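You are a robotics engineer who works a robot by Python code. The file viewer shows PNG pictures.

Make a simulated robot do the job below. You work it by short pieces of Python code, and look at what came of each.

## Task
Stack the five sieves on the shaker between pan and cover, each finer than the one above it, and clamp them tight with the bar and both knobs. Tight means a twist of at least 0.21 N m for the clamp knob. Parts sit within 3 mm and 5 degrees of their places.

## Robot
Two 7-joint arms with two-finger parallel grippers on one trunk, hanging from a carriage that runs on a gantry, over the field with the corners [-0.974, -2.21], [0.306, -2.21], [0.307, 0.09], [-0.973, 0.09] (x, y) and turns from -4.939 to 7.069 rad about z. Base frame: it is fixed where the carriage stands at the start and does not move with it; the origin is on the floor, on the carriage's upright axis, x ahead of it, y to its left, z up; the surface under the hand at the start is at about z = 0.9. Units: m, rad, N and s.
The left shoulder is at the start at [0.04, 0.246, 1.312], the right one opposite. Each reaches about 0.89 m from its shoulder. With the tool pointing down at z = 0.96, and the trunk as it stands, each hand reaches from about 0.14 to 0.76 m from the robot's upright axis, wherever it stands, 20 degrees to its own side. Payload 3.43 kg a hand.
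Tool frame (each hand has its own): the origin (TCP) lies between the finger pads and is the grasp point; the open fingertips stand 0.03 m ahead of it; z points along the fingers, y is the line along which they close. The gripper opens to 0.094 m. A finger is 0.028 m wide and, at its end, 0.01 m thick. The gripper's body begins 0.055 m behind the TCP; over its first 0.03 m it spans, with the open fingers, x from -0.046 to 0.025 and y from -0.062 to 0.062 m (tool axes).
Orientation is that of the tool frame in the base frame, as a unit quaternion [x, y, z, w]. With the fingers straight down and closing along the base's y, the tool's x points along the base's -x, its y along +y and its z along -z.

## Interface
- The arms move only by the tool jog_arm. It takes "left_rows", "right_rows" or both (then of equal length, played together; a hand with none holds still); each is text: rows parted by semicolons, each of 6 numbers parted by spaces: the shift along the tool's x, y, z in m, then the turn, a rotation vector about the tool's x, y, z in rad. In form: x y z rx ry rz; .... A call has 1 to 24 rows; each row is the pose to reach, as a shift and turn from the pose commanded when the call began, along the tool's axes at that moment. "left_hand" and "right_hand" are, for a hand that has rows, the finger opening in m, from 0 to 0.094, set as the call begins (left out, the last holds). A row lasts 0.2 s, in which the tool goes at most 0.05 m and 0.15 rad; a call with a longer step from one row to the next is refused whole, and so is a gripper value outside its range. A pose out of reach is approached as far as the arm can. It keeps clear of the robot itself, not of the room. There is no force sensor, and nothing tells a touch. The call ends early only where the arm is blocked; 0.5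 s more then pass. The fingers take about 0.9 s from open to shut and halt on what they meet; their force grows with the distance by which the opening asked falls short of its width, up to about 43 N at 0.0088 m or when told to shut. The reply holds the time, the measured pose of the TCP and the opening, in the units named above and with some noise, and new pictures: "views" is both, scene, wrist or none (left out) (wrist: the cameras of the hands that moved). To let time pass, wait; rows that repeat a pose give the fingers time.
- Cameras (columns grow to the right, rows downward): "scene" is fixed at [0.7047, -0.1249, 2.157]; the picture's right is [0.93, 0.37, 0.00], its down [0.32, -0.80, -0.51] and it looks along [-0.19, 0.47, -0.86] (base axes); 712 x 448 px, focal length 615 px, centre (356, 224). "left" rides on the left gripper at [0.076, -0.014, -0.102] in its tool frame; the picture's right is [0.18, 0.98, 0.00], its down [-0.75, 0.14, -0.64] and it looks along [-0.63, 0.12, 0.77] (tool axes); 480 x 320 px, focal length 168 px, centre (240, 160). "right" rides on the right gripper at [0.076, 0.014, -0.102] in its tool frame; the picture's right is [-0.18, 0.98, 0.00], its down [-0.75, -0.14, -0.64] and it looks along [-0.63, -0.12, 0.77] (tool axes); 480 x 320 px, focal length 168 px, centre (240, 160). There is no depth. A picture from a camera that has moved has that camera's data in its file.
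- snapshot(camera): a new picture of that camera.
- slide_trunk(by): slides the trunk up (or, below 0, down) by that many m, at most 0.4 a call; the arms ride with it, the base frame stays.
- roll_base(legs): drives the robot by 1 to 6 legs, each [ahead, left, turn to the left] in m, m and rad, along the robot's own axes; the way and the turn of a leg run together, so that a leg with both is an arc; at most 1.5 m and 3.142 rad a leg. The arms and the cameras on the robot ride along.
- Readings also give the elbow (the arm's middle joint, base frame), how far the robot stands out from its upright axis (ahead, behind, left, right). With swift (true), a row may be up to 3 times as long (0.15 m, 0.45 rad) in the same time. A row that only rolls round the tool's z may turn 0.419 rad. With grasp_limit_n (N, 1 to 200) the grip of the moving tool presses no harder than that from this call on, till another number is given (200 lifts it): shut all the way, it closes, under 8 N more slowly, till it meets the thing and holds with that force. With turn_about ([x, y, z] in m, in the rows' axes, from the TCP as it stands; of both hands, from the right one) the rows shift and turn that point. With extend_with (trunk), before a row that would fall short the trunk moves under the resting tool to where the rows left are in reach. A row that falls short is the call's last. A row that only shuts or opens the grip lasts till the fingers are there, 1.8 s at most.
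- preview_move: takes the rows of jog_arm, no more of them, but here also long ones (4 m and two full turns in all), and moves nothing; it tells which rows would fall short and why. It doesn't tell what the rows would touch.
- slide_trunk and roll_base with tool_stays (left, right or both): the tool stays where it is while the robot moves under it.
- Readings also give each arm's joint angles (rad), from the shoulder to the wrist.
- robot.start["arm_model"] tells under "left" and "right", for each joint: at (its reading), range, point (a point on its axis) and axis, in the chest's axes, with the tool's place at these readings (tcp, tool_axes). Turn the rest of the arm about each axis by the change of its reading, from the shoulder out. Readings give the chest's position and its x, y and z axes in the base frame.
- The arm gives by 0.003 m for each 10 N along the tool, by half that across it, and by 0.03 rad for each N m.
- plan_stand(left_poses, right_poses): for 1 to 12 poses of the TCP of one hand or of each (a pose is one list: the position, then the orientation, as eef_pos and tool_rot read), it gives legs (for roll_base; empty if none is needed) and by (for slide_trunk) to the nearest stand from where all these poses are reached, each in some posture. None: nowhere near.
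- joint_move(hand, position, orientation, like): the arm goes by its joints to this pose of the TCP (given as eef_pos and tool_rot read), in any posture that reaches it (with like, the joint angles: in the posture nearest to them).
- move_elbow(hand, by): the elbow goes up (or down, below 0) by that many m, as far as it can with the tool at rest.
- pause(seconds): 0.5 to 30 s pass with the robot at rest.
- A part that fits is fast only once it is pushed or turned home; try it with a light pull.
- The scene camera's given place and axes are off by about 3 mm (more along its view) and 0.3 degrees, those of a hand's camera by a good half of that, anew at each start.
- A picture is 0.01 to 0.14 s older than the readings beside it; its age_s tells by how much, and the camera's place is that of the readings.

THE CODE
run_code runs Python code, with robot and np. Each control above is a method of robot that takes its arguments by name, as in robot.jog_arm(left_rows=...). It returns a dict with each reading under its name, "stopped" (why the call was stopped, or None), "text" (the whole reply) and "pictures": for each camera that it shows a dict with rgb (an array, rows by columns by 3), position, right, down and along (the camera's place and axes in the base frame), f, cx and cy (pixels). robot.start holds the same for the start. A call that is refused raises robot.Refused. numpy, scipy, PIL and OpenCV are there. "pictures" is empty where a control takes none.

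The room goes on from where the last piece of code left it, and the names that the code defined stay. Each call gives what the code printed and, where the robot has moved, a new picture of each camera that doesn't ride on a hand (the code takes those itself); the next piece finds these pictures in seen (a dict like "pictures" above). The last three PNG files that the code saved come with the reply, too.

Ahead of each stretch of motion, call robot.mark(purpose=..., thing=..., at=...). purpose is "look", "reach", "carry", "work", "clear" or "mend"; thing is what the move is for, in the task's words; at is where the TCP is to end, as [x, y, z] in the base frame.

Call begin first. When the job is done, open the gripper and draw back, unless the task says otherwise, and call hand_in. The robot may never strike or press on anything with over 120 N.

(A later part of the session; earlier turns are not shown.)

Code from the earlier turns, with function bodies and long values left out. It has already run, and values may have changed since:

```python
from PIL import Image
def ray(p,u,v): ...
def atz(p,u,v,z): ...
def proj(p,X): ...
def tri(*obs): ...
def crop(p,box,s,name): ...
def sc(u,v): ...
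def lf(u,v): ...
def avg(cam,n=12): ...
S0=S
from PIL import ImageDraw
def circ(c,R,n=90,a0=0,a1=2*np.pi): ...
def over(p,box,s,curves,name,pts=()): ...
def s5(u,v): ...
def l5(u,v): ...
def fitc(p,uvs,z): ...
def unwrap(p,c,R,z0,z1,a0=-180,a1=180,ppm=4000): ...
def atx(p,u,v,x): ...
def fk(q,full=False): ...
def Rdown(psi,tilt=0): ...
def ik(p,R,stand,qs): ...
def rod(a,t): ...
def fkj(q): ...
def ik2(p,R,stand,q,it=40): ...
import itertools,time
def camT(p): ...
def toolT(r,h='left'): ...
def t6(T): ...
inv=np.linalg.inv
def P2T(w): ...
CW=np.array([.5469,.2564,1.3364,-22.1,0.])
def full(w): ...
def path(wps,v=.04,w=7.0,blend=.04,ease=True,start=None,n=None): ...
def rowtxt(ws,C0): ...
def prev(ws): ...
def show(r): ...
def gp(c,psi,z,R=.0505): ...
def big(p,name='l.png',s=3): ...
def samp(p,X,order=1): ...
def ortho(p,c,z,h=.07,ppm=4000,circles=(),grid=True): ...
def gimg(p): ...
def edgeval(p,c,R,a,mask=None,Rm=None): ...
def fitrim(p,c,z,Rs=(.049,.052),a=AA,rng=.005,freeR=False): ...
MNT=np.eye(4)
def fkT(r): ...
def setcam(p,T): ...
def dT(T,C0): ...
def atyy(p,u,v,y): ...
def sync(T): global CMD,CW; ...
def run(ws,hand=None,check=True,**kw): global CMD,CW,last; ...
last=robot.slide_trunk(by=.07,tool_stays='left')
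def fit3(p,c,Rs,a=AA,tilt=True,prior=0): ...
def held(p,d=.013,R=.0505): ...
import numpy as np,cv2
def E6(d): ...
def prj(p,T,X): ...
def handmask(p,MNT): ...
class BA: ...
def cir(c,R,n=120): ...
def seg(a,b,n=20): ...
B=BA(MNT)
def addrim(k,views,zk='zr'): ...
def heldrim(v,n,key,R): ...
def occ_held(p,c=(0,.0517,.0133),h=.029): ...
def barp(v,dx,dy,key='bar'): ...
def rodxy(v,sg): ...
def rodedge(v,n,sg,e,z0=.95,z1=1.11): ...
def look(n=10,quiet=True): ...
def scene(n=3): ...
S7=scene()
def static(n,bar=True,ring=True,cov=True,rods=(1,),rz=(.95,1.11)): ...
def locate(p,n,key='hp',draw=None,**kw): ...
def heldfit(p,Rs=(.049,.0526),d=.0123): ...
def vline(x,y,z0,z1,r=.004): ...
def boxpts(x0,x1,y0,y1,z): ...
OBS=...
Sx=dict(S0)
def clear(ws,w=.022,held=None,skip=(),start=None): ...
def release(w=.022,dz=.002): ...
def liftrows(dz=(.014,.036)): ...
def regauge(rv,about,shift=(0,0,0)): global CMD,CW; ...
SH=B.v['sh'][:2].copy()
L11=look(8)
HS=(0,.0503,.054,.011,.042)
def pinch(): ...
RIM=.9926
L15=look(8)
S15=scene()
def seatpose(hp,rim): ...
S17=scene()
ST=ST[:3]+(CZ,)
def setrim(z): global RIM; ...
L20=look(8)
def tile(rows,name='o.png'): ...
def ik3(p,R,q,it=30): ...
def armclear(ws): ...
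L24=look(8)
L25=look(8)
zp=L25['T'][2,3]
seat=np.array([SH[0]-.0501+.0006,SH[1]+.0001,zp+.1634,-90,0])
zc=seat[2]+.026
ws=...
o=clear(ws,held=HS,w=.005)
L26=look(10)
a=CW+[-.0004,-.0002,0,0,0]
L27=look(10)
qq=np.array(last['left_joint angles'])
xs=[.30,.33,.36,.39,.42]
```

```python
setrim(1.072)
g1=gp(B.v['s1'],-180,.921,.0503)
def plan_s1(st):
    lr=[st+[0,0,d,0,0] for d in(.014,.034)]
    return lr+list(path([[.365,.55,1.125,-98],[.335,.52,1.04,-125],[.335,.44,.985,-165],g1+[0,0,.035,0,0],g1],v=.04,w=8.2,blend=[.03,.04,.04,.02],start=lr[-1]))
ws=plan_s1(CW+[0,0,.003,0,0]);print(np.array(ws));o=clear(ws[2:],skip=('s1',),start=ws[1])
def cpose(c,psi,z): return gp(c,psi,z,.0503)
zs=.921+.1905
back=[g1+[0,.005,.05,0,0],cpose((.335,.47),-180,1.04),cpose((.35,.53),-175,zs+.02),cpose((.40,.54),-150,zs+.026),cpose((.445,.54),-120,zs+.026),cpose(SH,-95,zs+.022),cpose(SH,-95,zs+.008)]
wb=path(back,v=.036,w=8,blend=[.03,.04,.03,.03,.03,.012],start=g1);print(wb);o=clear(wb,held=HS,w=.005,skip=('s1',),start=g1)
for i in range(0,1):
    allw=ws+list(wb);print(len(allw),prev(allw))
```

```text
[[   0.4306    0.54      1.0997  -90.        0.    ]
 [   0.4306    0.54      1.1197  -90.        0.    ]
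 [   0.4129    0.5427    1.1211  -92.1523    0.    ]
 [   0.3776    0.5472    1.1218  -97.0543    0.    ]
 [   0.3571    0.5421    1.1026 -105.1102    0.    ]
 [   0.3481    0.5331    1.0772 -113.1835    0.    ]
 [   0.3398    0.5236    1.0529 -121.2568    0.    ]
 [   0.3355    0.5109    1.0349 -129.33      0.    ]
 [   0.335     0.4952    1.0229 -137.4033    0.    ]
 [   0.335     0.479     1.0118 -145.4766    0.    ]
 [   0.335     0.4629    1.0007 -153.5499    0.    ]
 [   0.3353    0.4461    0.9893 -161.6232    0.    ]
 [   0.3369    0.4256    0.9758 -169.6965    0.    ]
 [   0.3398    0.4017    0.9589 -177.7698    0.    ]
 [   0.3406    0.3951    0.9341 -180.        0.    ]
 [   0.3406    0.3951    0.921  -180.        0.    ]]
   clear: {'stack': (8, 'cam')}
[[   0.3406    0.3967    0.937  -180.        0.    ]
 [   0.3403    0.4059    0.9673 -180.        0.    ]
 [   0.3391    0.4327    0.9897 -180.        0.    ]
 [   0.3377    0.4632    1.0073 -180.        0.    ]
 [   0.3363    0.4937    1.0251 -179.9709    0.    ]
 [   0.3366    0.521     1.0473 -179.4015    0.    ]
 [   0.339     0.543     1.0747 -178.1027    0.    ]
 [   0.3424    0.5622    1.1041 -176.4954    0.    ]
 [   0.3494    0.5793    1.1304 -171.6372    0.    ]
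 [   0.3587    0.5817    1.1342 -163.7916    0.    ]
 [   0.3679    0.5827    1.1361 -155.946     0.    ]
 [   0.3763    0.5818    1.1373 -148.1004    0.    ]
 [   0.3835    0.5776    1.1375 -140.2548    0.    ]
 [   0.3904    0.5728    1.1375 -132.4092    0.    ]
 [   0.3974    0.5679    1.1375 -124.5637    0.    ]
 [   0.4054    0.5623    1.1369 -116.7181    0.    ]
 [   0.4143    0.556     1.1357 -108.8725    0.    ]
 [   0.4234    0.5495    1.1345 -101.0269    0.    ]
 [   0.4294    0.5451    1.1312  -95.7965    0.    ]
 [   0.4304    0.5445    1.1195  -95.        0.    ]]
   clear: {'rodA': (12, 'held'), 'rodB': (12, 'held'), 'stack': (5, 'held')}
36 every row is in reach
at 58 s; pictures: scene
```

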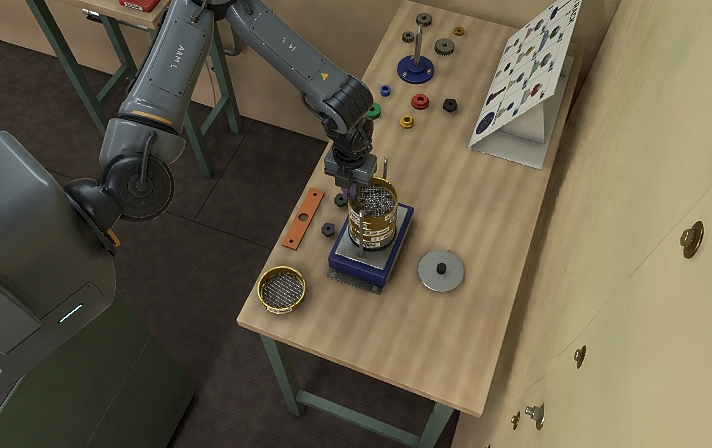

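```python
def plan_s1(st):
    lr=[st+[0,0,d,0,0] for d in(.014,.034)]
    return lr+list(path([[.365,.55,1.125,-96],[.322,.52,1.045,-118],[.322,.44,.99,-160],g1+[0,0,.035,0,0],g1],v=.04,w=8.2,blend=[.03,.04,.04,.02],start=lr[-1]))
ws=plan_s1(CW+[0,0,.003,0,0]);o=clear(ws[2:],skip=('s1',),start=ws[1]);t=prev(ws);print(t)
back=[g1+[-.006,.005,.05,0,0],cpose((.322,.46),-176,1.04),cpose((.345,.53),-170,zs+.02),cpose((.40,.54),-145,zs+.026),cpose((.445,.54),-120,zs+.026),cpose(SH,-100,zs+.022),cpose(SH,-100,zs+.008)]
wb=path(back,v=.036,w=8,blend=[.03,.04,.03,.03,.03,.012],start=g1);o2=clear(wb[:-3],held=HS,w=.005,skip=('s1',),start=g1);print(prev(ws+list(wb)))
assert min(v[0] for k,v in o.items())>.015 and 'every row' in t
robot.mark(purpose='clear',thing='4.75 mm sieve',at=[.431,.54,1.12])
release(dz=.003)
robot.mark(purpose='reach',thing='6.3 mm sieve',at=[float(x) for x in g1[:3]])
run(ws)
L28=look(8);x,s=fitrim(L28,B.v['s1'],.908,Rs=(.049,.0526));print(x,inv(L28['T'])@np.r_[x,.908,1])
big(L28)
S28=scene();print(fitrim(S28,SH,RIM,Rs=(.0485,.0535)))
```

```text
clear: {'stack': (16, 'tip')}
every row is in reach
   clear: {'rodA': (15, 'held'), 'rodB': (16, 'held'), 'stack': (15, 'cam')}
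every row is in reach
t 59.2 cmd [  0.4306   0.54     1.0857 -90.       0.    ] err mm [-1.1 -0.3 -1.4] mrad [ 1. -1.  1.] w 0.0219 q [0.813, 2.225, -1.408, 2.093, -0.951, 0.152, 0.344] chest 1.3812 stopped None
t 63.1 cmd [   0.3406    0.3951    0.921  -180.        0.    ] err mm [ 0.3  0.5 -2.3] mrad [-0.  4.  2.] w 0.0219 q [0.805, 1.824, -1.93, 2.286, -0.517, -0.463, -1.031] chest 1.3831 stopped None
   tcp [0.3406 0.3958 0.919 ] off [-0.   0.8 -2.   1.2  3.3  2.5]
[0.342  0.3449] [0.0014 0.051  0.011  1.    ]
(array([0.4789, 0.5413]), np.float64(10.666321667582814))
at 63 s; pictures: scene, l.png
```

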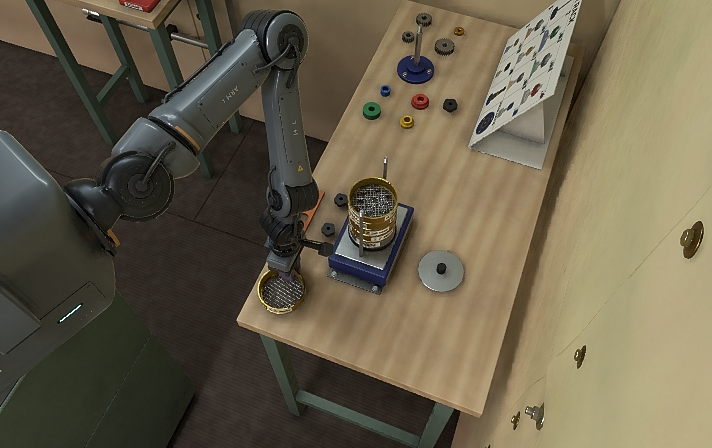

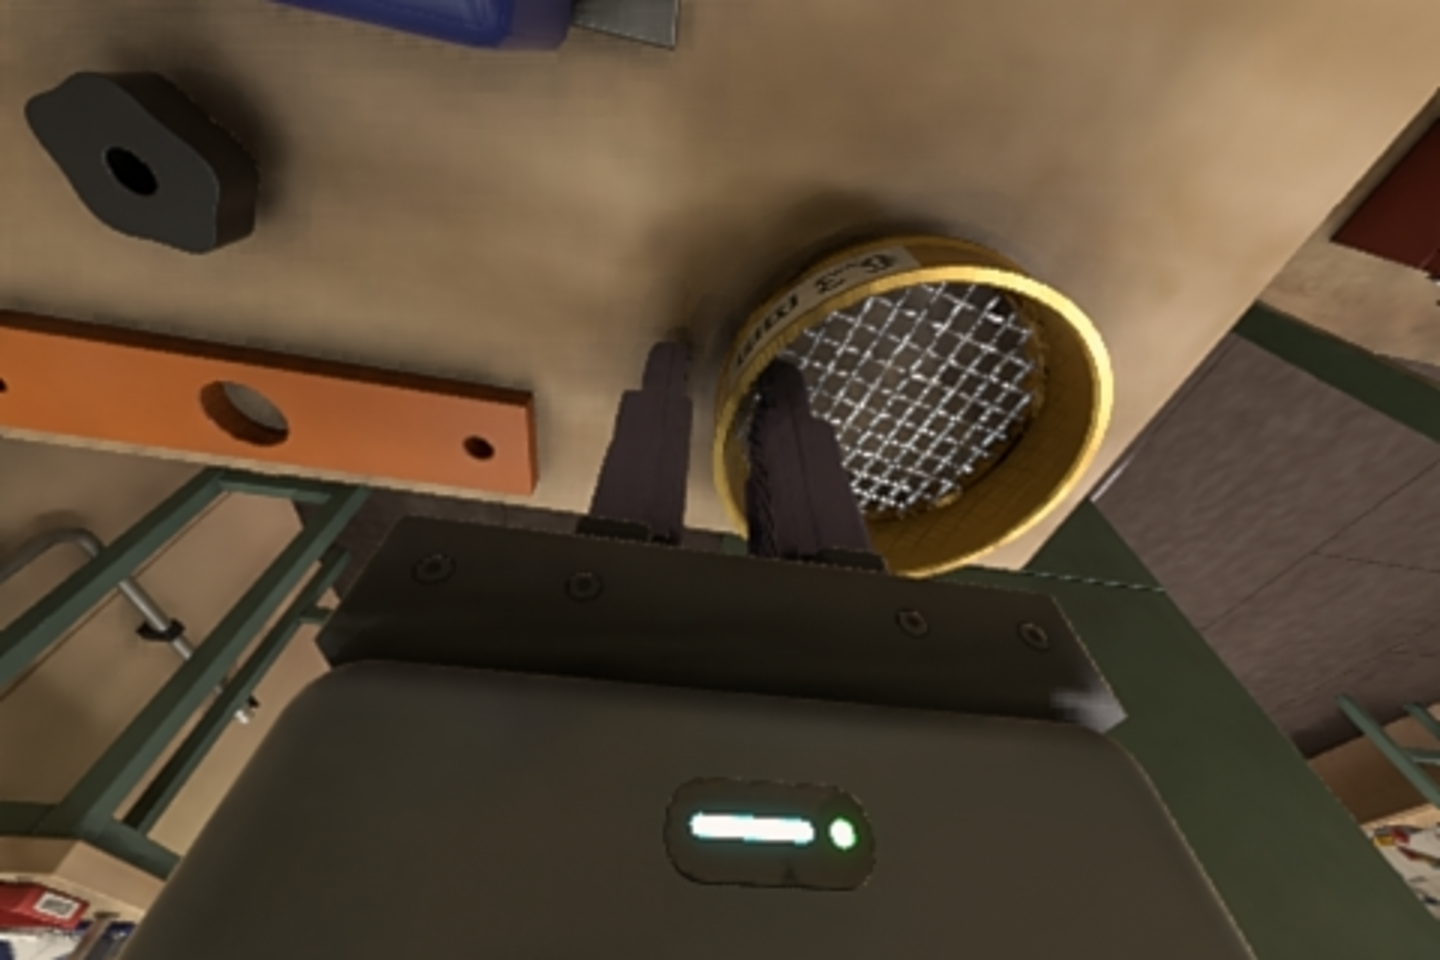

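```python
pinch()
L29=look(8);x=heldfit(L29,d=.011);zp=L29['T'][2,3]
del OBS['s1']
zs=zp+.1907
back=[g1+[-.006,.005,.05,0,0],cpose((.322,.46),-176,1.04),cpose((.345,.53),-170,zs+.022),cpose((.40,.54),-145,zs+.028),cpose((.445,.54),-120,zs+.028),cpose(SH,-100,zs+.024),cpose(SH,-100,zs+.008)]
wb=path(back,v=.036,w=8,blend=[.03,.04,.03,.03,.03,.012]);o2=clear(wb[:-3],held=HS,w=.005)
assert min(v[0] for k,v in o2.items())>.01
robot.mark(purpose='carry',thing='6.3 mm sieve',at=[float(wb[-1][0]),float(wb[-1][1]),float(zs)])
run(wb)
L30=look(10);c=locate(L30,'L30');x=heldfit(L30,d=.011);big(L30)
```

```text
t 63.8 cmd [   0.3406    0.3951    0.921  -180.        0.    ] err mm [ 0.1  0.4 -2.3] mrad [-0.  2.  2.] w 0.0048 q [0.805, 1.826, -1.93, 2.288, -0.515, -0.463, -1.033] chest 1.3831 stopped None
   tcp [0.3404 0.3957 0.9192] off [-0.2  0.6 -1.8  0.6  2.   2.1]
   rim [ 0.3393  0.3412  0.9039 -1.4848  2.7808] 9.2 in tool [-0.0012  0.0545  0.0153]
   clear: {'rodA': (15, 'held'), 'rodB': (16, 'held'), 'stack': (15, 'cam')}
t 68.0 cmd [   0.4309    0.5488    1.1179 -100.        0.    ] err mm [-0.2 -0.2 -0.7] mrad [ 1. -2. -1.] w 0.0046 q [0.836, 2.271, -1.344, 2.087, -1.03, 0.211, 0.141] chest 1.3843 stopped None
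   tcp [0.4305 0.5481 1.1169] off [-0.4 -0.7 -1.   1.6 -1.2 -1.3]
   located [0.43   0.5476 1.1173] off [-1.  -1.2 -0.6  1.1 -0.2 -1.1] adj [-0.6 -0.4 -0.3  0.9 -0.7 -0.2]
   held [0.4796 0.5392 1.1049] to seat mm [0.9 0.9]
   rim [ 0.4784  0.5392  1.1069 -0.5484 -0.0994] 8.13 in tool [0.0002 0.0492 0.0104]
at 68 s; pictures: scene, l.png
```

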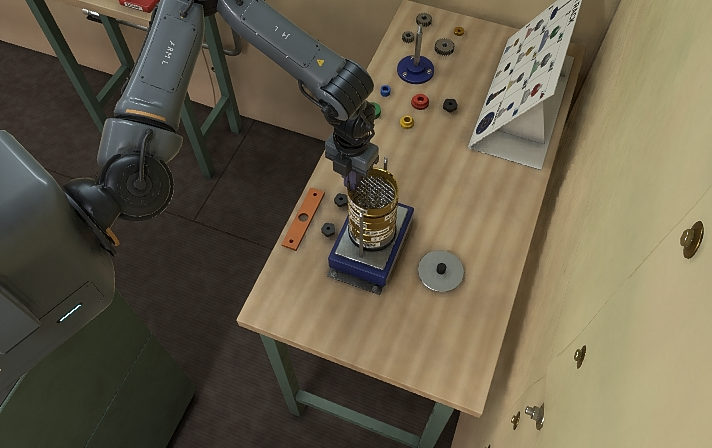

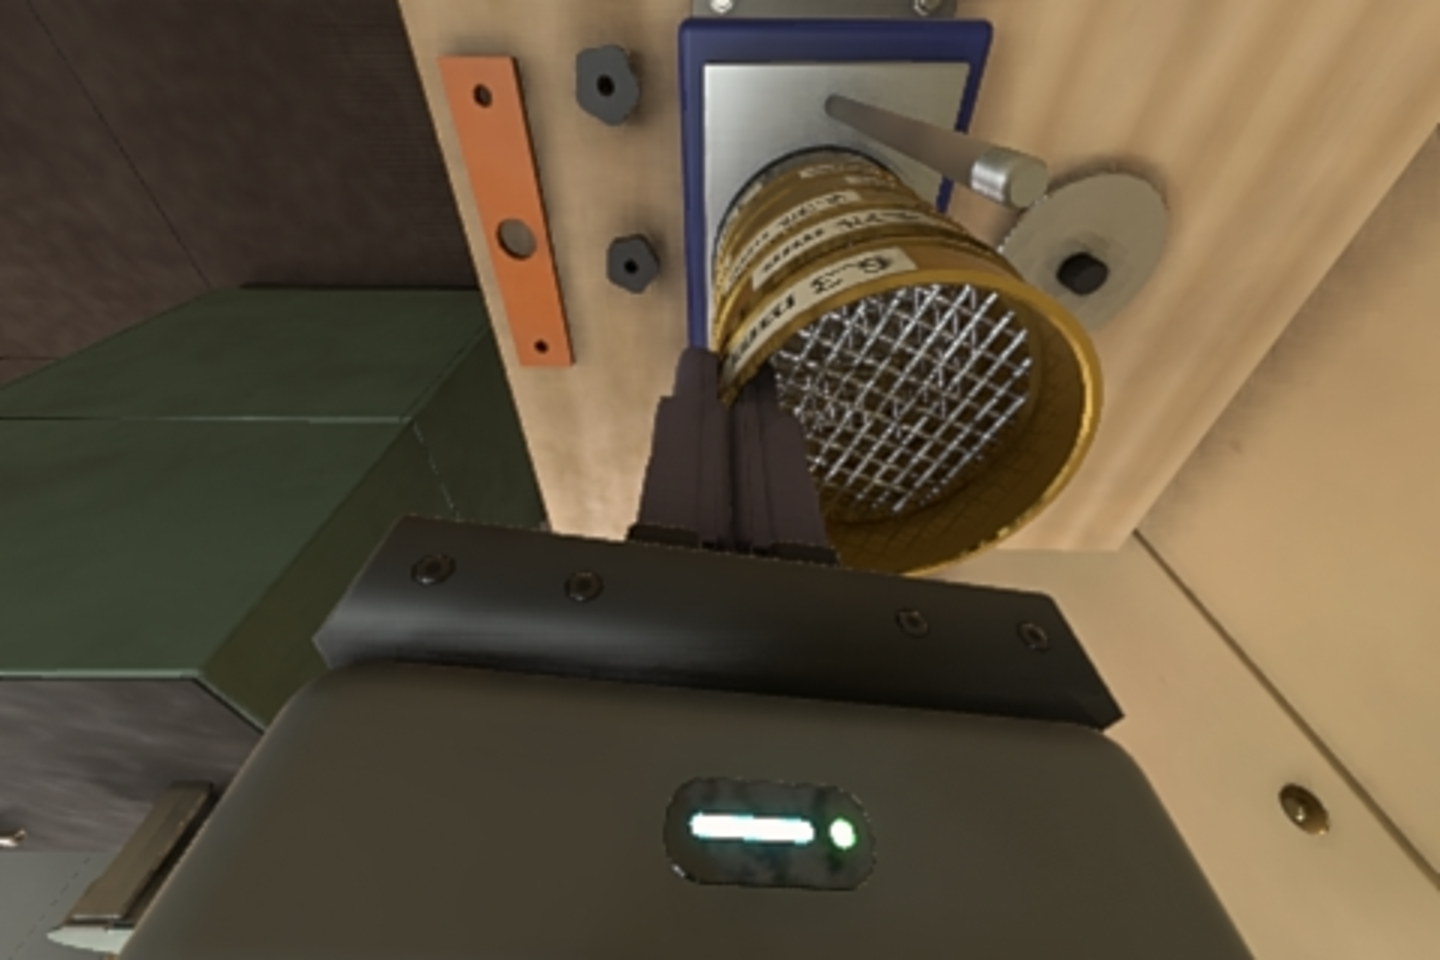

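```python
a=CW+[.001,.0006,0,0,0];run([a+[0,0,-.002,0,0],a+[0,0,-.006,0,0],a+[0,0,-.009,0,0]])
L31=look(10);c=locate(L31,'L31');x=heldfit(L31,d=.011);crop(L31,(200,20,420,200),6,'l.png');print('rise',L31['T'][2,3]-zp)
S31=scene();crop(S31,(320,130,440,280),7,'s.png')
```

```text
t 68.9 cmd [   0.4319    0.5494    1.1089 -100.        0.    ] err mm [-1.   0.7 -0.3] mrad [-2. -4. -2.] w 0.0046 q [0.836, 2.258, -1.368, 2.077, -1.009, 0.201, 0.134] chest 1.3843 stopped None
   tcp [0.4308 0.5497 1.1084] off [-1.1  0.2 -0.5 -1.7 -2.4 -2.8]
   located [0.4302 0.5493 1.1087] off [-1.7 -0.2 -0.2 -1.8 -1.4 -3. ] adj [-0.5 -0.5 -0.3  1.  -0.3  0.2]
   held [0.4798 0.5407 1.0964] to seat mm [ 0.6 -0.6]
   rim [ 0.4788  0.5407  1.0983 -0.8277 -0.3518] 8.17 in tool [0.0001 0.0493 0.0105]
rise 0.18920612950701554
at 69 s; pictures: scene, l.png, s.png
```

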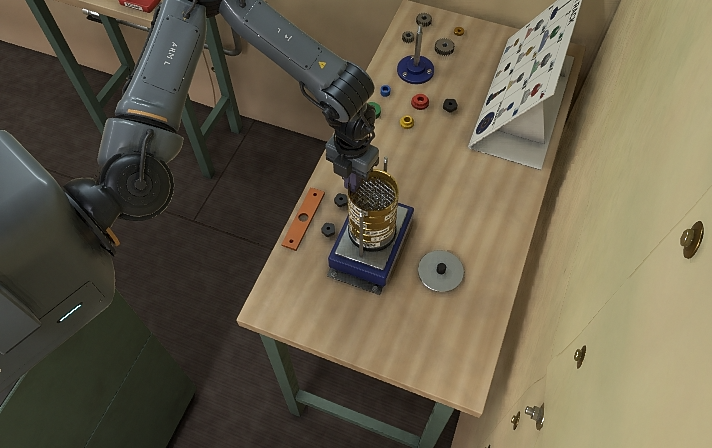

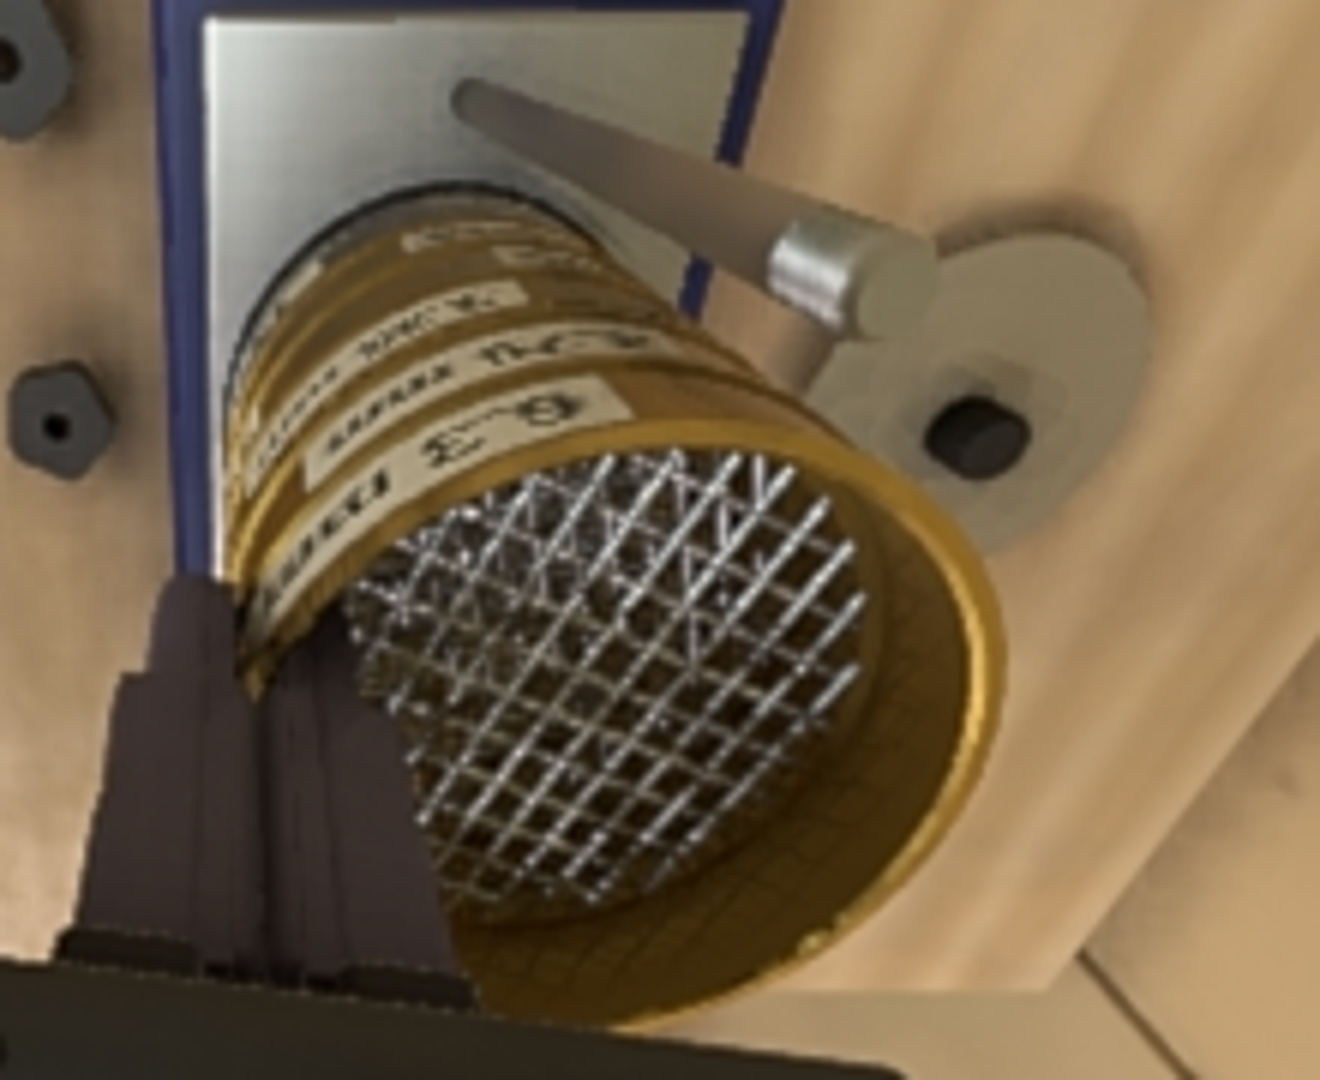

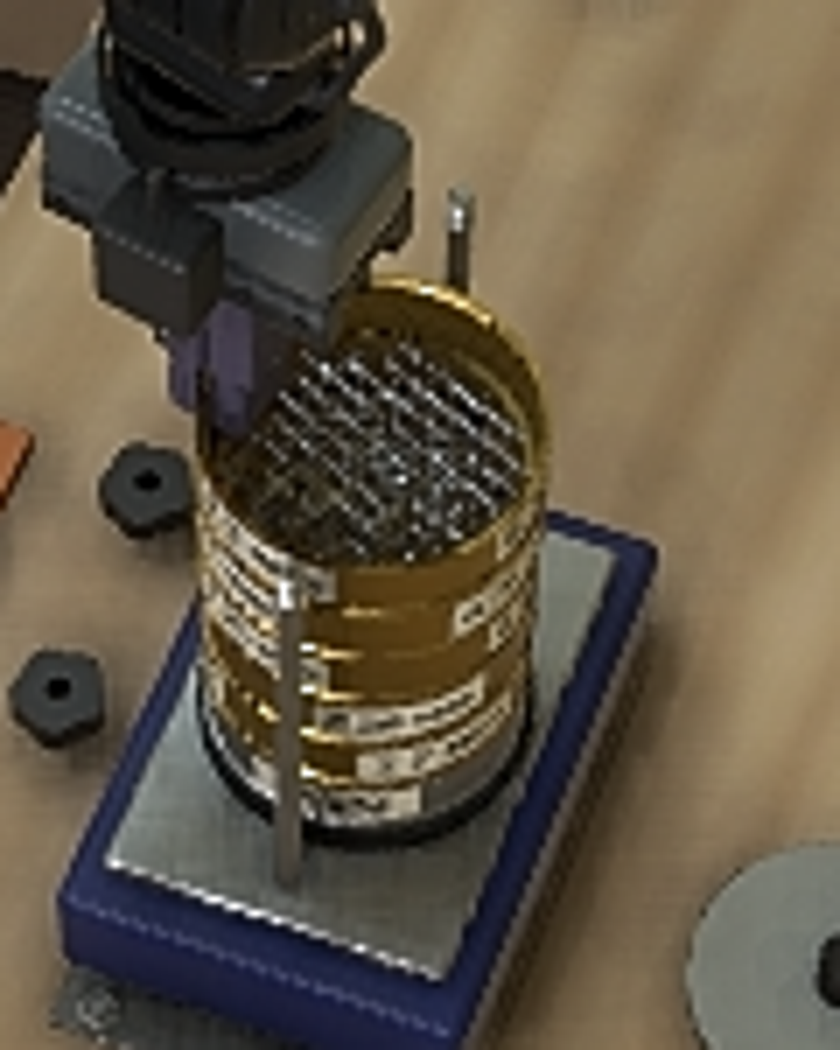

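```python
run([CW+[.0008,-.0004,-.002,0,0]],check=False)
L32=look(10);c=locate(L32,'L32');x=heldfit(L32,d=.011);print('rise',L32['T'][2,3]-zp)
# joint refit with the later views
B.view('L28',L28);addrim('s1',['L28']);static('L28',ring=False,cov=False,rods=())
B.view('L20',L20);addrim('s4',['L20']);B.view('L11',L11);addrim('s3',['L11']);B.view('L15',L15);addrim('s2',['L15']);B.view('L24',L24);addrim('s5',['L24'])
for f in B.F:
    if f['view'] in('L8','L9','L14','L18','L19','L23','L27','L31','L32','L17'): f['ok']=f['ok']&False
use=['S0','L0','L1','L2','L3','L4','L6','L7','L10','L11','L13','L15','L20','L22','L24','L26','L28','L30']
free=[k for k in B.v if not(k[0]=='v' and k[1:] not in use)]
t=time.time()
for rg in(1.3,1.):
    B.match(rg,use);print(B.solve(free,use),time.time()-t)
for k in free: print(k,B.v[k],(B.sd[k]*1e3).round(1))
```

```text
t 69.3 cmd [   0.4327    0.549     1.1069 -100.        0.    ] err mm [-1.3  1.3  1.7] mrad [-2. -1. -2.] w 0.0046 q [0.834, 2.255, -1.367, 2.075, -1.011, 0.201, 0.134] chest 1.3844 stopped None
   tcp [0.431  0.5497 1.108 ] off [-1.7  0.7  1.1 -0.7 -0.1 -3.4]
   located [0.4308 0.5493 1.1084] off [-1.9  0.3  1.5 -1.6  0.7 -3.2] adj [-0.5 -0.1 -0.4  0.6 -1.  -0.2]
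   held [0.4804 0.5408 1.096 ] to seat mm [ 0.1 -0.7]
   rim [ 0.4807  0.5398  1.0946 -0.2186 -2.3182] 8.36 in tool [-0.0005  0.0508  0.0138]
rise 0.18880700292760988
263.1218861604978 45.84254741668701
223.55774207061884 109.61618447303772
mnt [-0.0013 -0.0003 -0.0004  0.0014  0.0007  0.0029] [0.3 0.8 0.9 0.7 0.7 0.8]
scn [-0.0007 -0.      0.0068 -0.0015  0.0005  0.0024] [2.  2.4 1.8 1.7 1.4 1.2]
vL0 [ 0.     -0.0002  0.0001  0.0005 -0.      0.0003] [0.3 0.3 0.4 0.8 0.8 0.9]
vL1 [ 0.0001 -0.      0.      0.0002  0.0003  0.0001] [0.3 0.3 0.4 0.8 0.8 0.9]
vL2 [-0.      0.0002 -0.0008 -0.0014 -0.     -0.    ] [0.2 0.2 0.2 0.7 1.  0.7]
vL3 [-0.0002 -0.0003 -0.0006 -0.0002 -0.0002 -0.0007] [0.2 0.2 0.2 0.7 0.9 0.7]
vL4 [ 0.      0.0003 -0.0002 -0.0007  0.0003  0.0007] [0.2 0.2 0.2 0.7 1.  0.8]
vL6 [ 0.0005  0.0003  0.0004  0.0004  0.0004 -0.0003] [0.2 0.2 0.3 0.8 0.9 0.8]
zr [0.9089] [1.2]
R [0.0489 0.0526] [0.1 0.1]
Rf [0.049] [0.1]
s1 [0.3409 0.3445] [0.3 0.3]
s2 [0.6528 0.3677] [0.4 0.3]
s3 [0.3402 0.7348] [0.3 0.3]
s4 [0.4701 0.7669] [0.3 0.3]
s5 [0.6229 0.7555] [0.4 0.4]
pan0 [0.5051 0.3423] [0.3 0.3]
pan1 [0.4717 0.3392] [0.3 0.3]
hp [0.0002 0.0503 0.0121] [0.3 0.3 1.2]
bar [0.3061 0.5398 0.8867 0.0024] [0.3 0.3 1.3 1.5]
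barD [0.0699 0.0044 0.0118 0.0189] [0.2 0.1 0.1 0.1]
sh [ 0.4809  0.5401 -0.0001] [0.3 0.3 4.4]
shD [0.9366 0.9437 0.0491 0.0548 0.07   0.0039] [1.2 1.2 0.2 0.1 0.2 0. ]
cov [0.6556 0.5254 0.8881 0.0517] [0.6 0.5 1.4 0.4]
vL7 [ 0.0001 -0.0001  0.0001 -0.0004  0.0002  0.0006] [0.2 0.2 0.2 0.8 0.8 0.8]
vL10 [-0.0002 -0.0001  0.0005  0.0001  0.0003  0.0002] [0.2 0.2 0.2 0.8 1.  0.9]
vL13 [ 0.0002  0.0001 -0.0003 -0.     -0.0007 -0.0004] [0.2 0.2 0.2 0.8 0.8 0.8]
vL22 [-0.0008 -0.     -0.0003  0.0001 -0.0003  0.0001] [0.2 0.2 0.3 0.9 0.8 0.9]
vL26 [ 0.0003 -0.      0.0004 -0.0002  0.0003  0.0002] [0.2 0.2 0.3 0.9 0.8 0.9]
vL30 [-0.0002 -0.0002 -0.0002  0.0005 -0.0003 -0.0001] [0.2 0.3 0.3 0.9 0.8 0.9]
vL28 [ 0.0001  0.0001  0.0006  0.0008  0.0001 -0.0006] [0.3 0.3 0.2 0.9 1.  0.9]
vL20 [-0.0001 -0.0003  0.0004  0.0002  0.0001  0.    ] [0.2 0.3 0.2 1.  1.  1. ]
vL11 [ 0.0001 -0.      0.0001  0.0002  0.0001 -0.    ] [0.3 0.3 0.2 1.  1.  1. ]
vL15 [ 0.0001 -0.0001  0.0002  0.      0.     -0.    ] [0.3 0.3 0.2 1.  1.  1. ]
vL24 [-0.0001  0.0005 -0.0004 -0.0004 -0.0001  0.    ] [0.3 0.3 0.2 1.  1.  1. ]
at 69 s; pictures: scene
```

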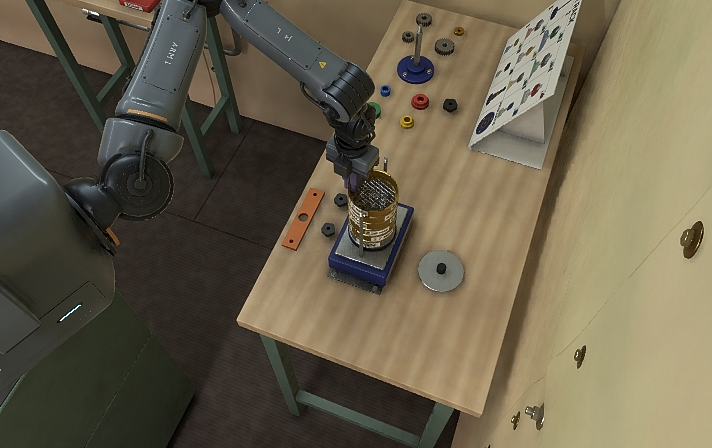

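```python
MC=MNT@E6(B.v['mnt']);SC=S0['T0']@E6(B.v['scn']);SH=B.v['sh'][:2].copy()
V={}
for n in use: V[n]=dict(B.views[n]);setcam(V[n],B.cam(n))
def zoom(p,X,h,curves=(),size=380):
    u,v=proj(p,X)[0];r=max(6,h*p['f']/((X-p['position'])@p['along']))
    s=size/(2*r);M=np.array([[s,0,size/2-s*(u-.5)-.5],[0,s,size/2-s*(v-.5)-.5]])
    img=cv2.warpAffine(p.get('f32',p['rgb']).astype(np.float32),M,(size,size),flags=cv2.INTER_CUBIC)
    im=Image.fromarray((255*(np.clip(img,0,255)/255)**.7).astype(np.uint8));d=ImageDraw.Draw(im);cols=['red','lime','cyan','magenta','yellow']
    for i,c in enumerate(curves):
        for q in (proj(p,c)-[u,v])*s+size/2: d.rectangle([q[0]-1,q[1]-1,q[0],q[1]],fill=cols[i%5])
    return np.array(im)
cc=B.v['cov'];rb=np.r_[SH[0],SH[1]+.07]
kA=tri((V['L7'],576/3,319/3),(V['L28'],132/3,171/3),(V['L30'],631/3,267/3));kB=tri((V['L6'],849/3,77/3),(V['L7'],562/3,19/3),(V['L30'],605/3,86/3));print(kA,kB)
print(tri((V['L26'],1200/3,248/3),(V['L30'],1027/3,185/3)))
cv=[circ([cc[0],cc[1],cc[2]],.009,30),circ([cc[0],cc[1],cc[2]+.02],.009,30)]
r1=[zoom(V[n],np.r_[cc[:2],.898],.025,cv) for n in('L6','L7','L30','S0')]
cv=[circ([*rb,1.128],.003,24),circ([*rb,1.126],.004,24),circ([*rb,1.113],.004,24)]
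r2=[zoom(V[n],np.r_[rb,1.122],.016,cv) for n in('L22','L26','L30','S0')]
k=kA[0];cv=[circ(k,.004,24),circ(k,.0175,40),circ([k[0],k[1],.880],.0175,40)]
r3=[zoom(V[n],k-[0,0,.005],.032,cv) for n in('L28','L7','L30','S0')]
tile([r1,r2,r3])
```

```text
(array([0.3765, 0.5276, 0.8982]), [np.float64(8.105735593254268e-05), np.float64(0.00022638058271762696), np.float64(0.0001994478870857025)]) (array([0.3725, 0.6152, 0.8979]), [np.float64(0.0002414961081026524), np.float64(0.0001498269822170302), np.float64(0.00027836414439600293)])
(array([0.4786, 0.6108, 1.1262]), [np.float64(1.7620937107543593e-05), np.float64(1.7620937107477067e-05)])
at 69 s; pictures: o.png
```

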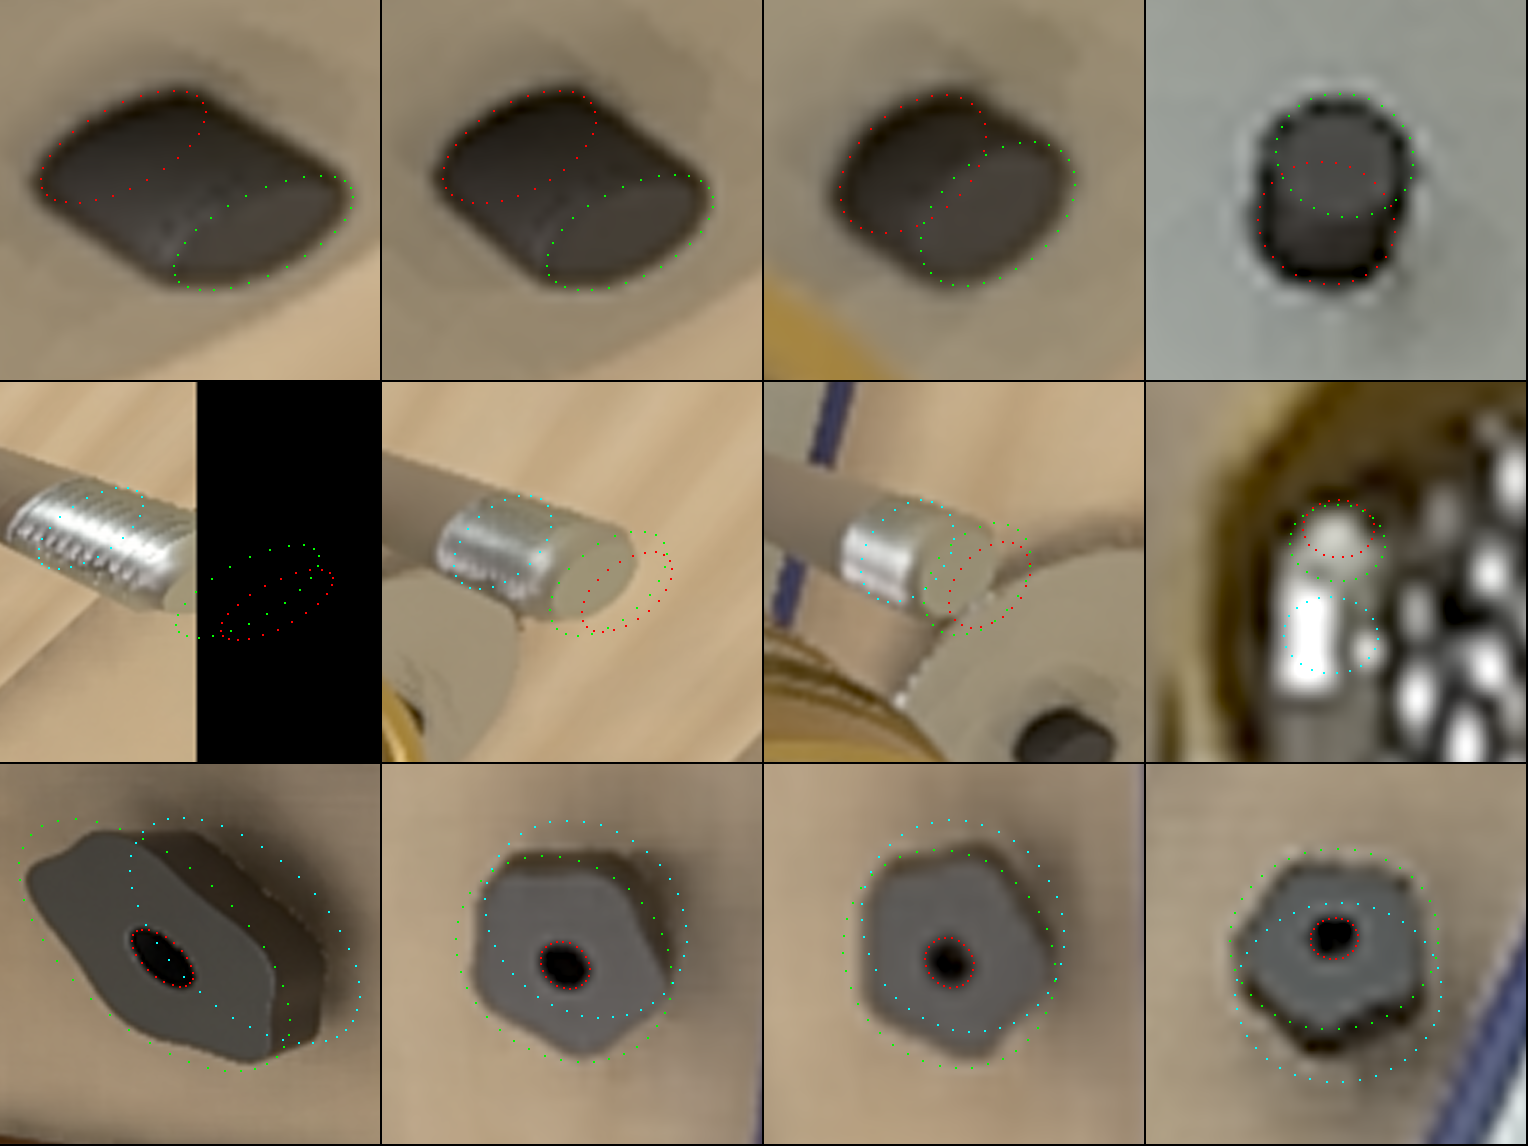

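```python
setrim(1.098);CZ=1.383;ST=ST[:3]+(CZ,)
for k,s in(('rodA',-1),('rodB',1)): OBS[k]=vline(SH[0],SH[1]+s*.07,.94,1.126)
g=np.array([cc[0],cc[1],.924,-90,0])
st=CW+[-.001,0,.002,0,0];lr=[st+[0,0,d,0,0] for d in(.014,.034)]
ws=lr+list(path([[.46,.544,1.152,-97],[.60,.53,1.145,-91],g+[0,0,.08,0,0],g],v=.04,blend=[.015,.06,.04],start=lr[-1]))
o=clear(ws[2:],w=.04,skip=('cov',),start=ws[1]);t=prev(ws);print(t);armclear(ws)
assert min(v[0] for k,v in o.items())>.012 and 'every row' in t
robot.mark(purpose='clear',thing='6.3 mm sieve',at=[.432,.549,1.145])
run([st,st],hand=.022,check=False);assert last['left_gripper_width']>.018
robot.mark(purpose='reach',thing='cover',at=[float(x) for x in g[:3]])
run(ws,hand=.04)
L33=look(8);big(L33)
x,s=fitrim(L33,cc,cc[2],Rs=(cc[3],));print(x,inv(L33['T'])@np.r_[x,cc[2],1])
S33=scene();print(fitrim(S33,SH,RIM,Rs=(.0485,.0535)))
```

```text
clear: {'stack': (12, 'tip')}
every row is in reach
   arm axis to rods 0.131 ikerr 0.0 q end [ 0.5   1.28 -0.77  1.02 -1.22 -0.08 -0.01]
t 70.0 cmd [   0.4317    0.549     1.1089 -100.        0.    ] err mm [-0.8 -0.7 -0.1] mrad [-2. -1.  6.] w 0.0217 q [0.836, 2.255, -1.368, 2.077, -1.011, 0.199, 0.143] chest 1.3842 stopped None
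t 73.3 cmd [  0.6556   0.5254   0.924  -90.       0.    ] err mm [-1.   1.4 -0.1] mrad [-3. -0. -0.] w 0.0397 q [0.356, 1.229, -0.499, 0.983, -1.292, -0.197, -0.087] chest 1.3844 stopped None
   tcp [0.6546 0.5266 0.924 ] off [-1.   1.2 -0.  -1.3  1.1 -0.6]
[0.6555 0.5252] [-0.0013  0.001   0.0359  1.    ]
(array([0.479 , 0.5427]), np.float64(7.7933205439891395))
at 73 s; pictures: scene, l.png
```

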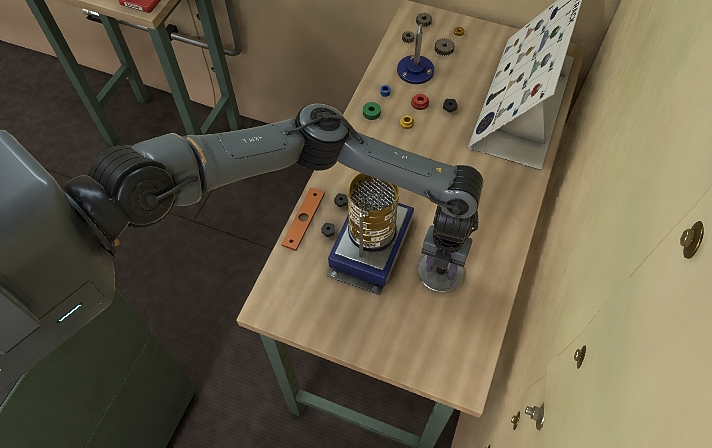

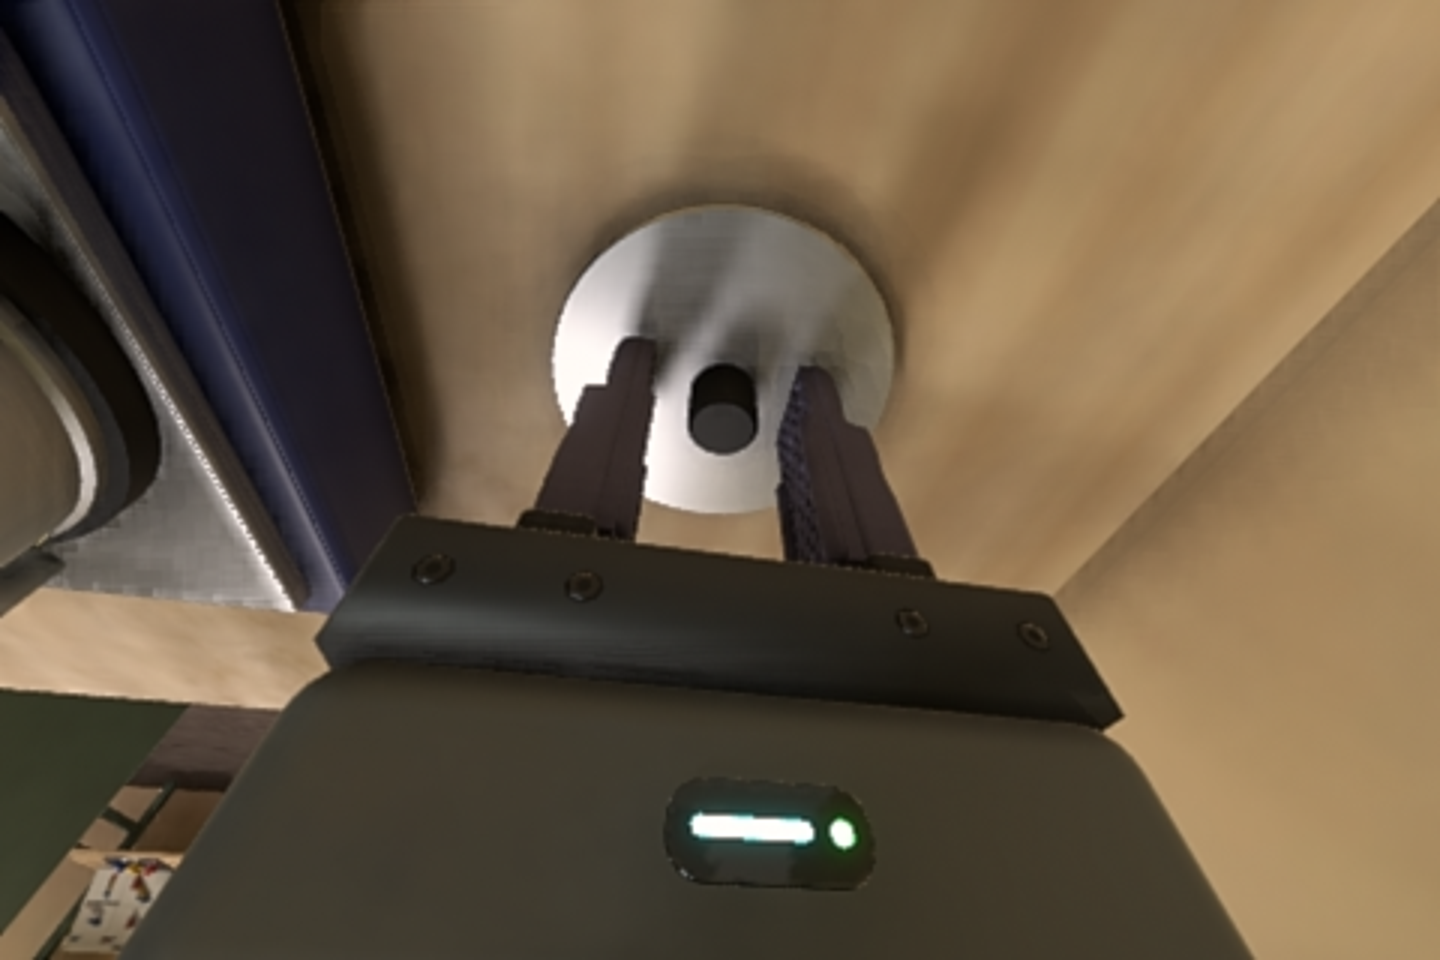

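```python
run([CW],hand=.012)
if last['left_gripper_width']>.02: run([CW])
assert .014<last['left_gripper_width']<.02
L34=look(8);x,s=fitrim(L34,cc,cc[2],Rs=(cc[3],));hc=(inv(L34['T'])@np.r_[x,cc[2],1])[:3];print(hc);zp=L34['T'][2,3]
del OBS['cov']
seat=np.array([SH[0]-hc[1],SH[1]-hc[0],zp+.2148,-90,0]);print(seat)
zc=seat[2]+.026
ws=path([CW+[-.003,0,.10,0,0],[.615,seat[1],zc,-90],[seat[0],seat[1],zc-.002,-90],seat+[0,0,.008,0,0]],v=.036,blend=[.05,.05,.014])
print(ws);o=clear(ws,held=(hc[0],hc[1],.053,.034,.046),w=.018)
assert min(v[0] for k,v in o.items() if k!='stack')>.008
o=clear(ws[:-3],held=(hc[0],hc[1],.053,.034,.046),w=.018);assert o['stack'][0]>.012
robot.mark(purpose='carry',thing='cover',at=[float(x) for x in seat[:3]])
run(ws)
L35=look(10);big(L35)
```

```text
t 74.3 cmd [  0.6556   0.5254   0.924  -90.       0.    ] err mm [-0.9 -0.3 -0.5] mrad [0. 0. 3.] w 0.0197 q [0.36, 1.227, -0.501, 0.981, -1.293, -0.201, -0.084] chest 1.3844 stopped None
   tcp [0.6547 0.5253 0.9233] off [-0.8 -0.  -0.7  0.9  1.4  2.9]
[-0.0005 -0.0001  0.0352]
[  0.4811   0.5406   1.1381 -90.       0.    ]
[[  0.6551   0.5254   0.939  -90.       0.    ]
 [  0.6542   0.5254   0.9691 -90.       0.    ]
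 [  0.6523   0.5258   1.0022 -90.       0.    ]
 [  0.6479   0.5274   1.0349 -90.       0.    ]
 [  0.6409   0.5301   1.0672 -90.       0.    ]
 [  0.6325   0.5335   1.099  -90.       0.    ]
 [  0.6226   0.5369   1.1304 -90.       0.    ]
 [  0.6012   0.5396   1.1548 -90.       0.    ]
 [  0.5696   0.5406   1.1632 -90.       0.    ]
 [  0.5365   0.5406   1.1629 -90.       0.    ]
 [  0.5034   0.5406   1.1624 -90.       0.    ]
 [  0.4831   0.5406   1.1568 -90.       0.    ]
 [  0.4811   0.5406   1.1461 -90.       0.    ]]
   clear: {'rodA': (13, 'held'), 'rodB': (13, 'held'), 'stack': (2, 'held')}
   clear: {'stack': (13, 'held')}
t 77.3 cmd [  0.4811   0.5406   1.1461 -90.       0.    ] err mm [-0.7 -0.3 -0.3] mrad [0. 0. 3.] w 0.0197 q [0.625, 2.227, -1.107, 2.004, -1.028, 0.325, 0.391] chest 1.3817 stopped None
   tcp [0.48   0.5406 1.1465] off [-1.1 -0.   0.4 -0.2  1.8  2.9]
at 77 s; pictures: scene, l.png
```

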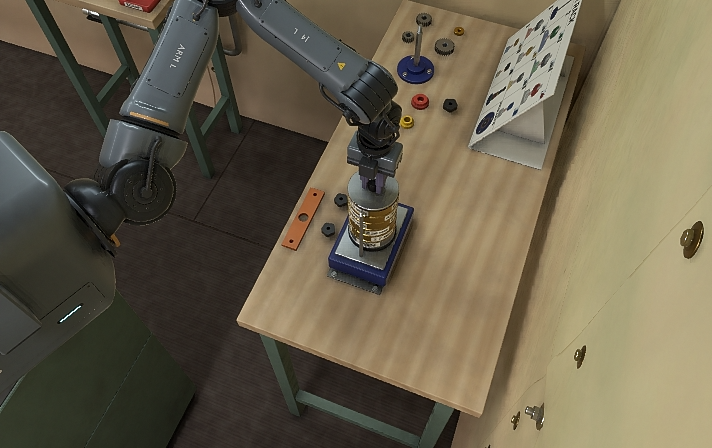

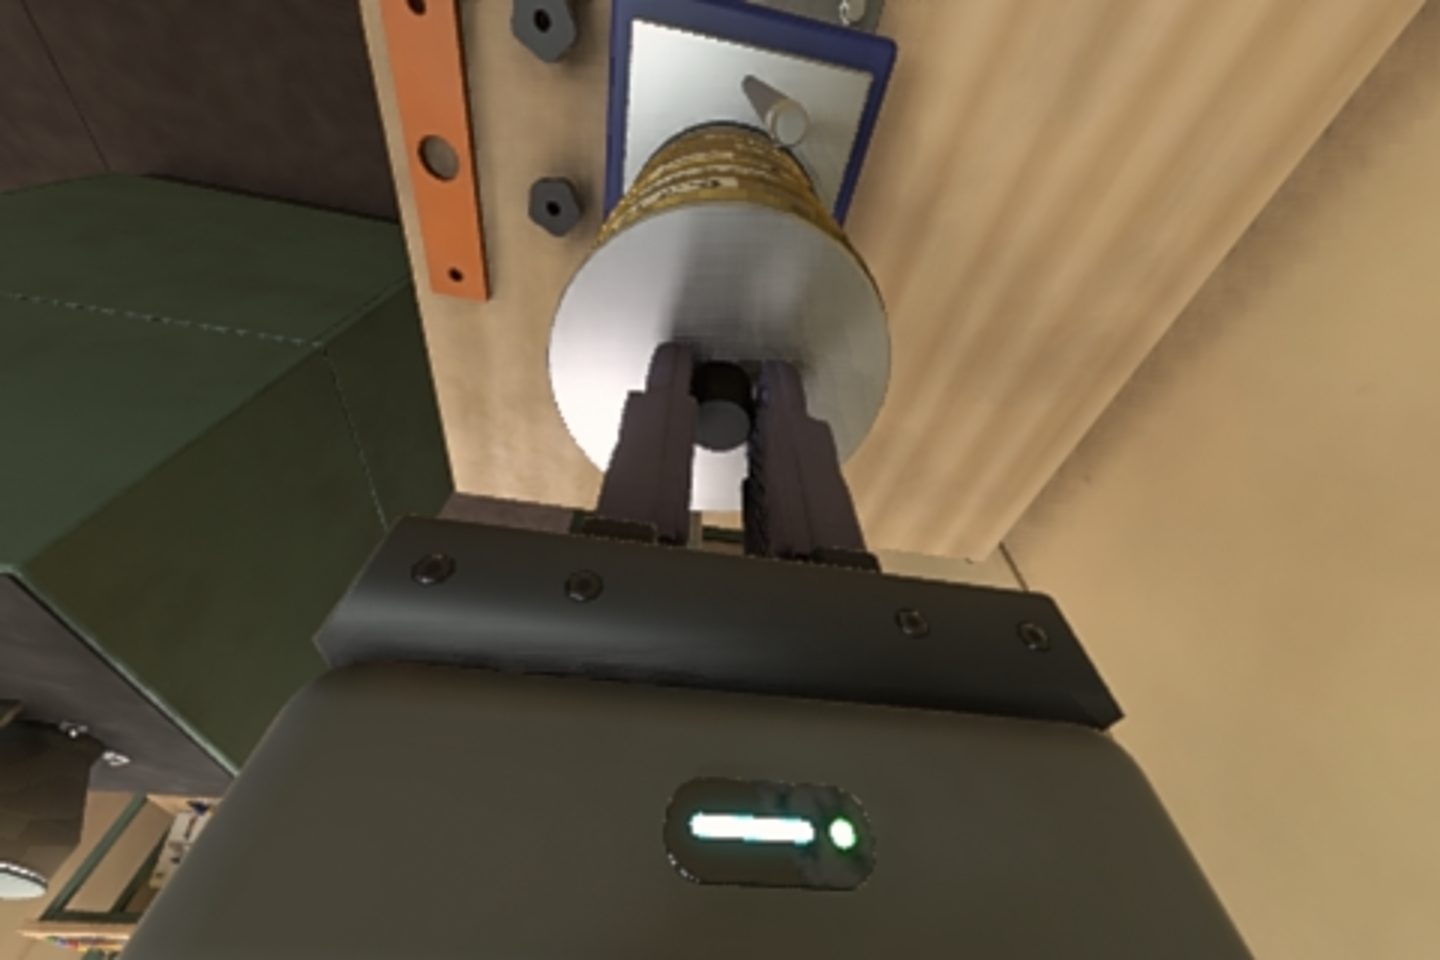

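```python
occ_held(L35,(hc[0],hc[1],hc[2]),.12*0+.01)
locate(L35,'L35',key=None,cov=False,ring=True)
x,s=fit3(L35,(L35['Tf']@np.r_[hc,1])[:3],(cc[3],));print(x,s)
c=(L35['Tf']@np.r_[hc,1])[:3];e=SH-c[:2];print(c,e)
assert np.abs(e).max()<.002
a=CW+[e[0]*.6,e[1]*.6,0,0,0];run([a+[0,0,-.003,0,0],a+[0,0,-.007,0,0],a+[0,0,-.0097,0,0]])
L36=look(10);occ_held(L36,hc,.01);locate(L36,'L36',key=None,cov=False);print(L36['Tf']@np.r_[hc,1],'rise',L36['T'][2,3]-zp,fit3(L36,(L36['Tf']@np.r_[hc,1])[:3],(cc[3],)))
crop(L36,(160,0,330,190),6,'l.png')
```

```text
located [0.4799 0.541  1.1465] off [-1.2  0.4  0.4  0.2  2.1  2.8] adj [ 0.4 -0.2  0.   0.2  0.5  0. ]
[ 0.4801  0.5405  1.1106 -0.2584  1.4323] 4.128096163577578
[0.4797 0.5406 1.1113] [ 0.0013 -0.0004]
t 78.3 cmd [  0.4818   0.5403   1.1364 -90.       0.    ] err mm [ 0.1 -0.8  3.7] mrad [0. 0. 3.] w 0.0197 q [0.623, 2.215, -1.115, 2.0, -1.019, 0.312, 0.394] chest 1.3819 stopped None
   tcp [0.4814 0.5405 1.141 ] off [-0.4  0.2  4.7  0.2  1.2  3.3]
   located [0.4812 0.5411 1.141 ] off [-0.6  0.7  4.6  1.1  1.5  3. ] adj [ 0.6 -0.2  0.   0.3  0.8  0.2]
[0.481  0.5407 1.1058 1.    ] rise 0.2177577189692973 (array([ 0.4815,  0.5407,  1.1053, -0.0576,  1.5374]), np.float64(4.010479963451795))
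at 78 s; pictures: scene, l.png
```

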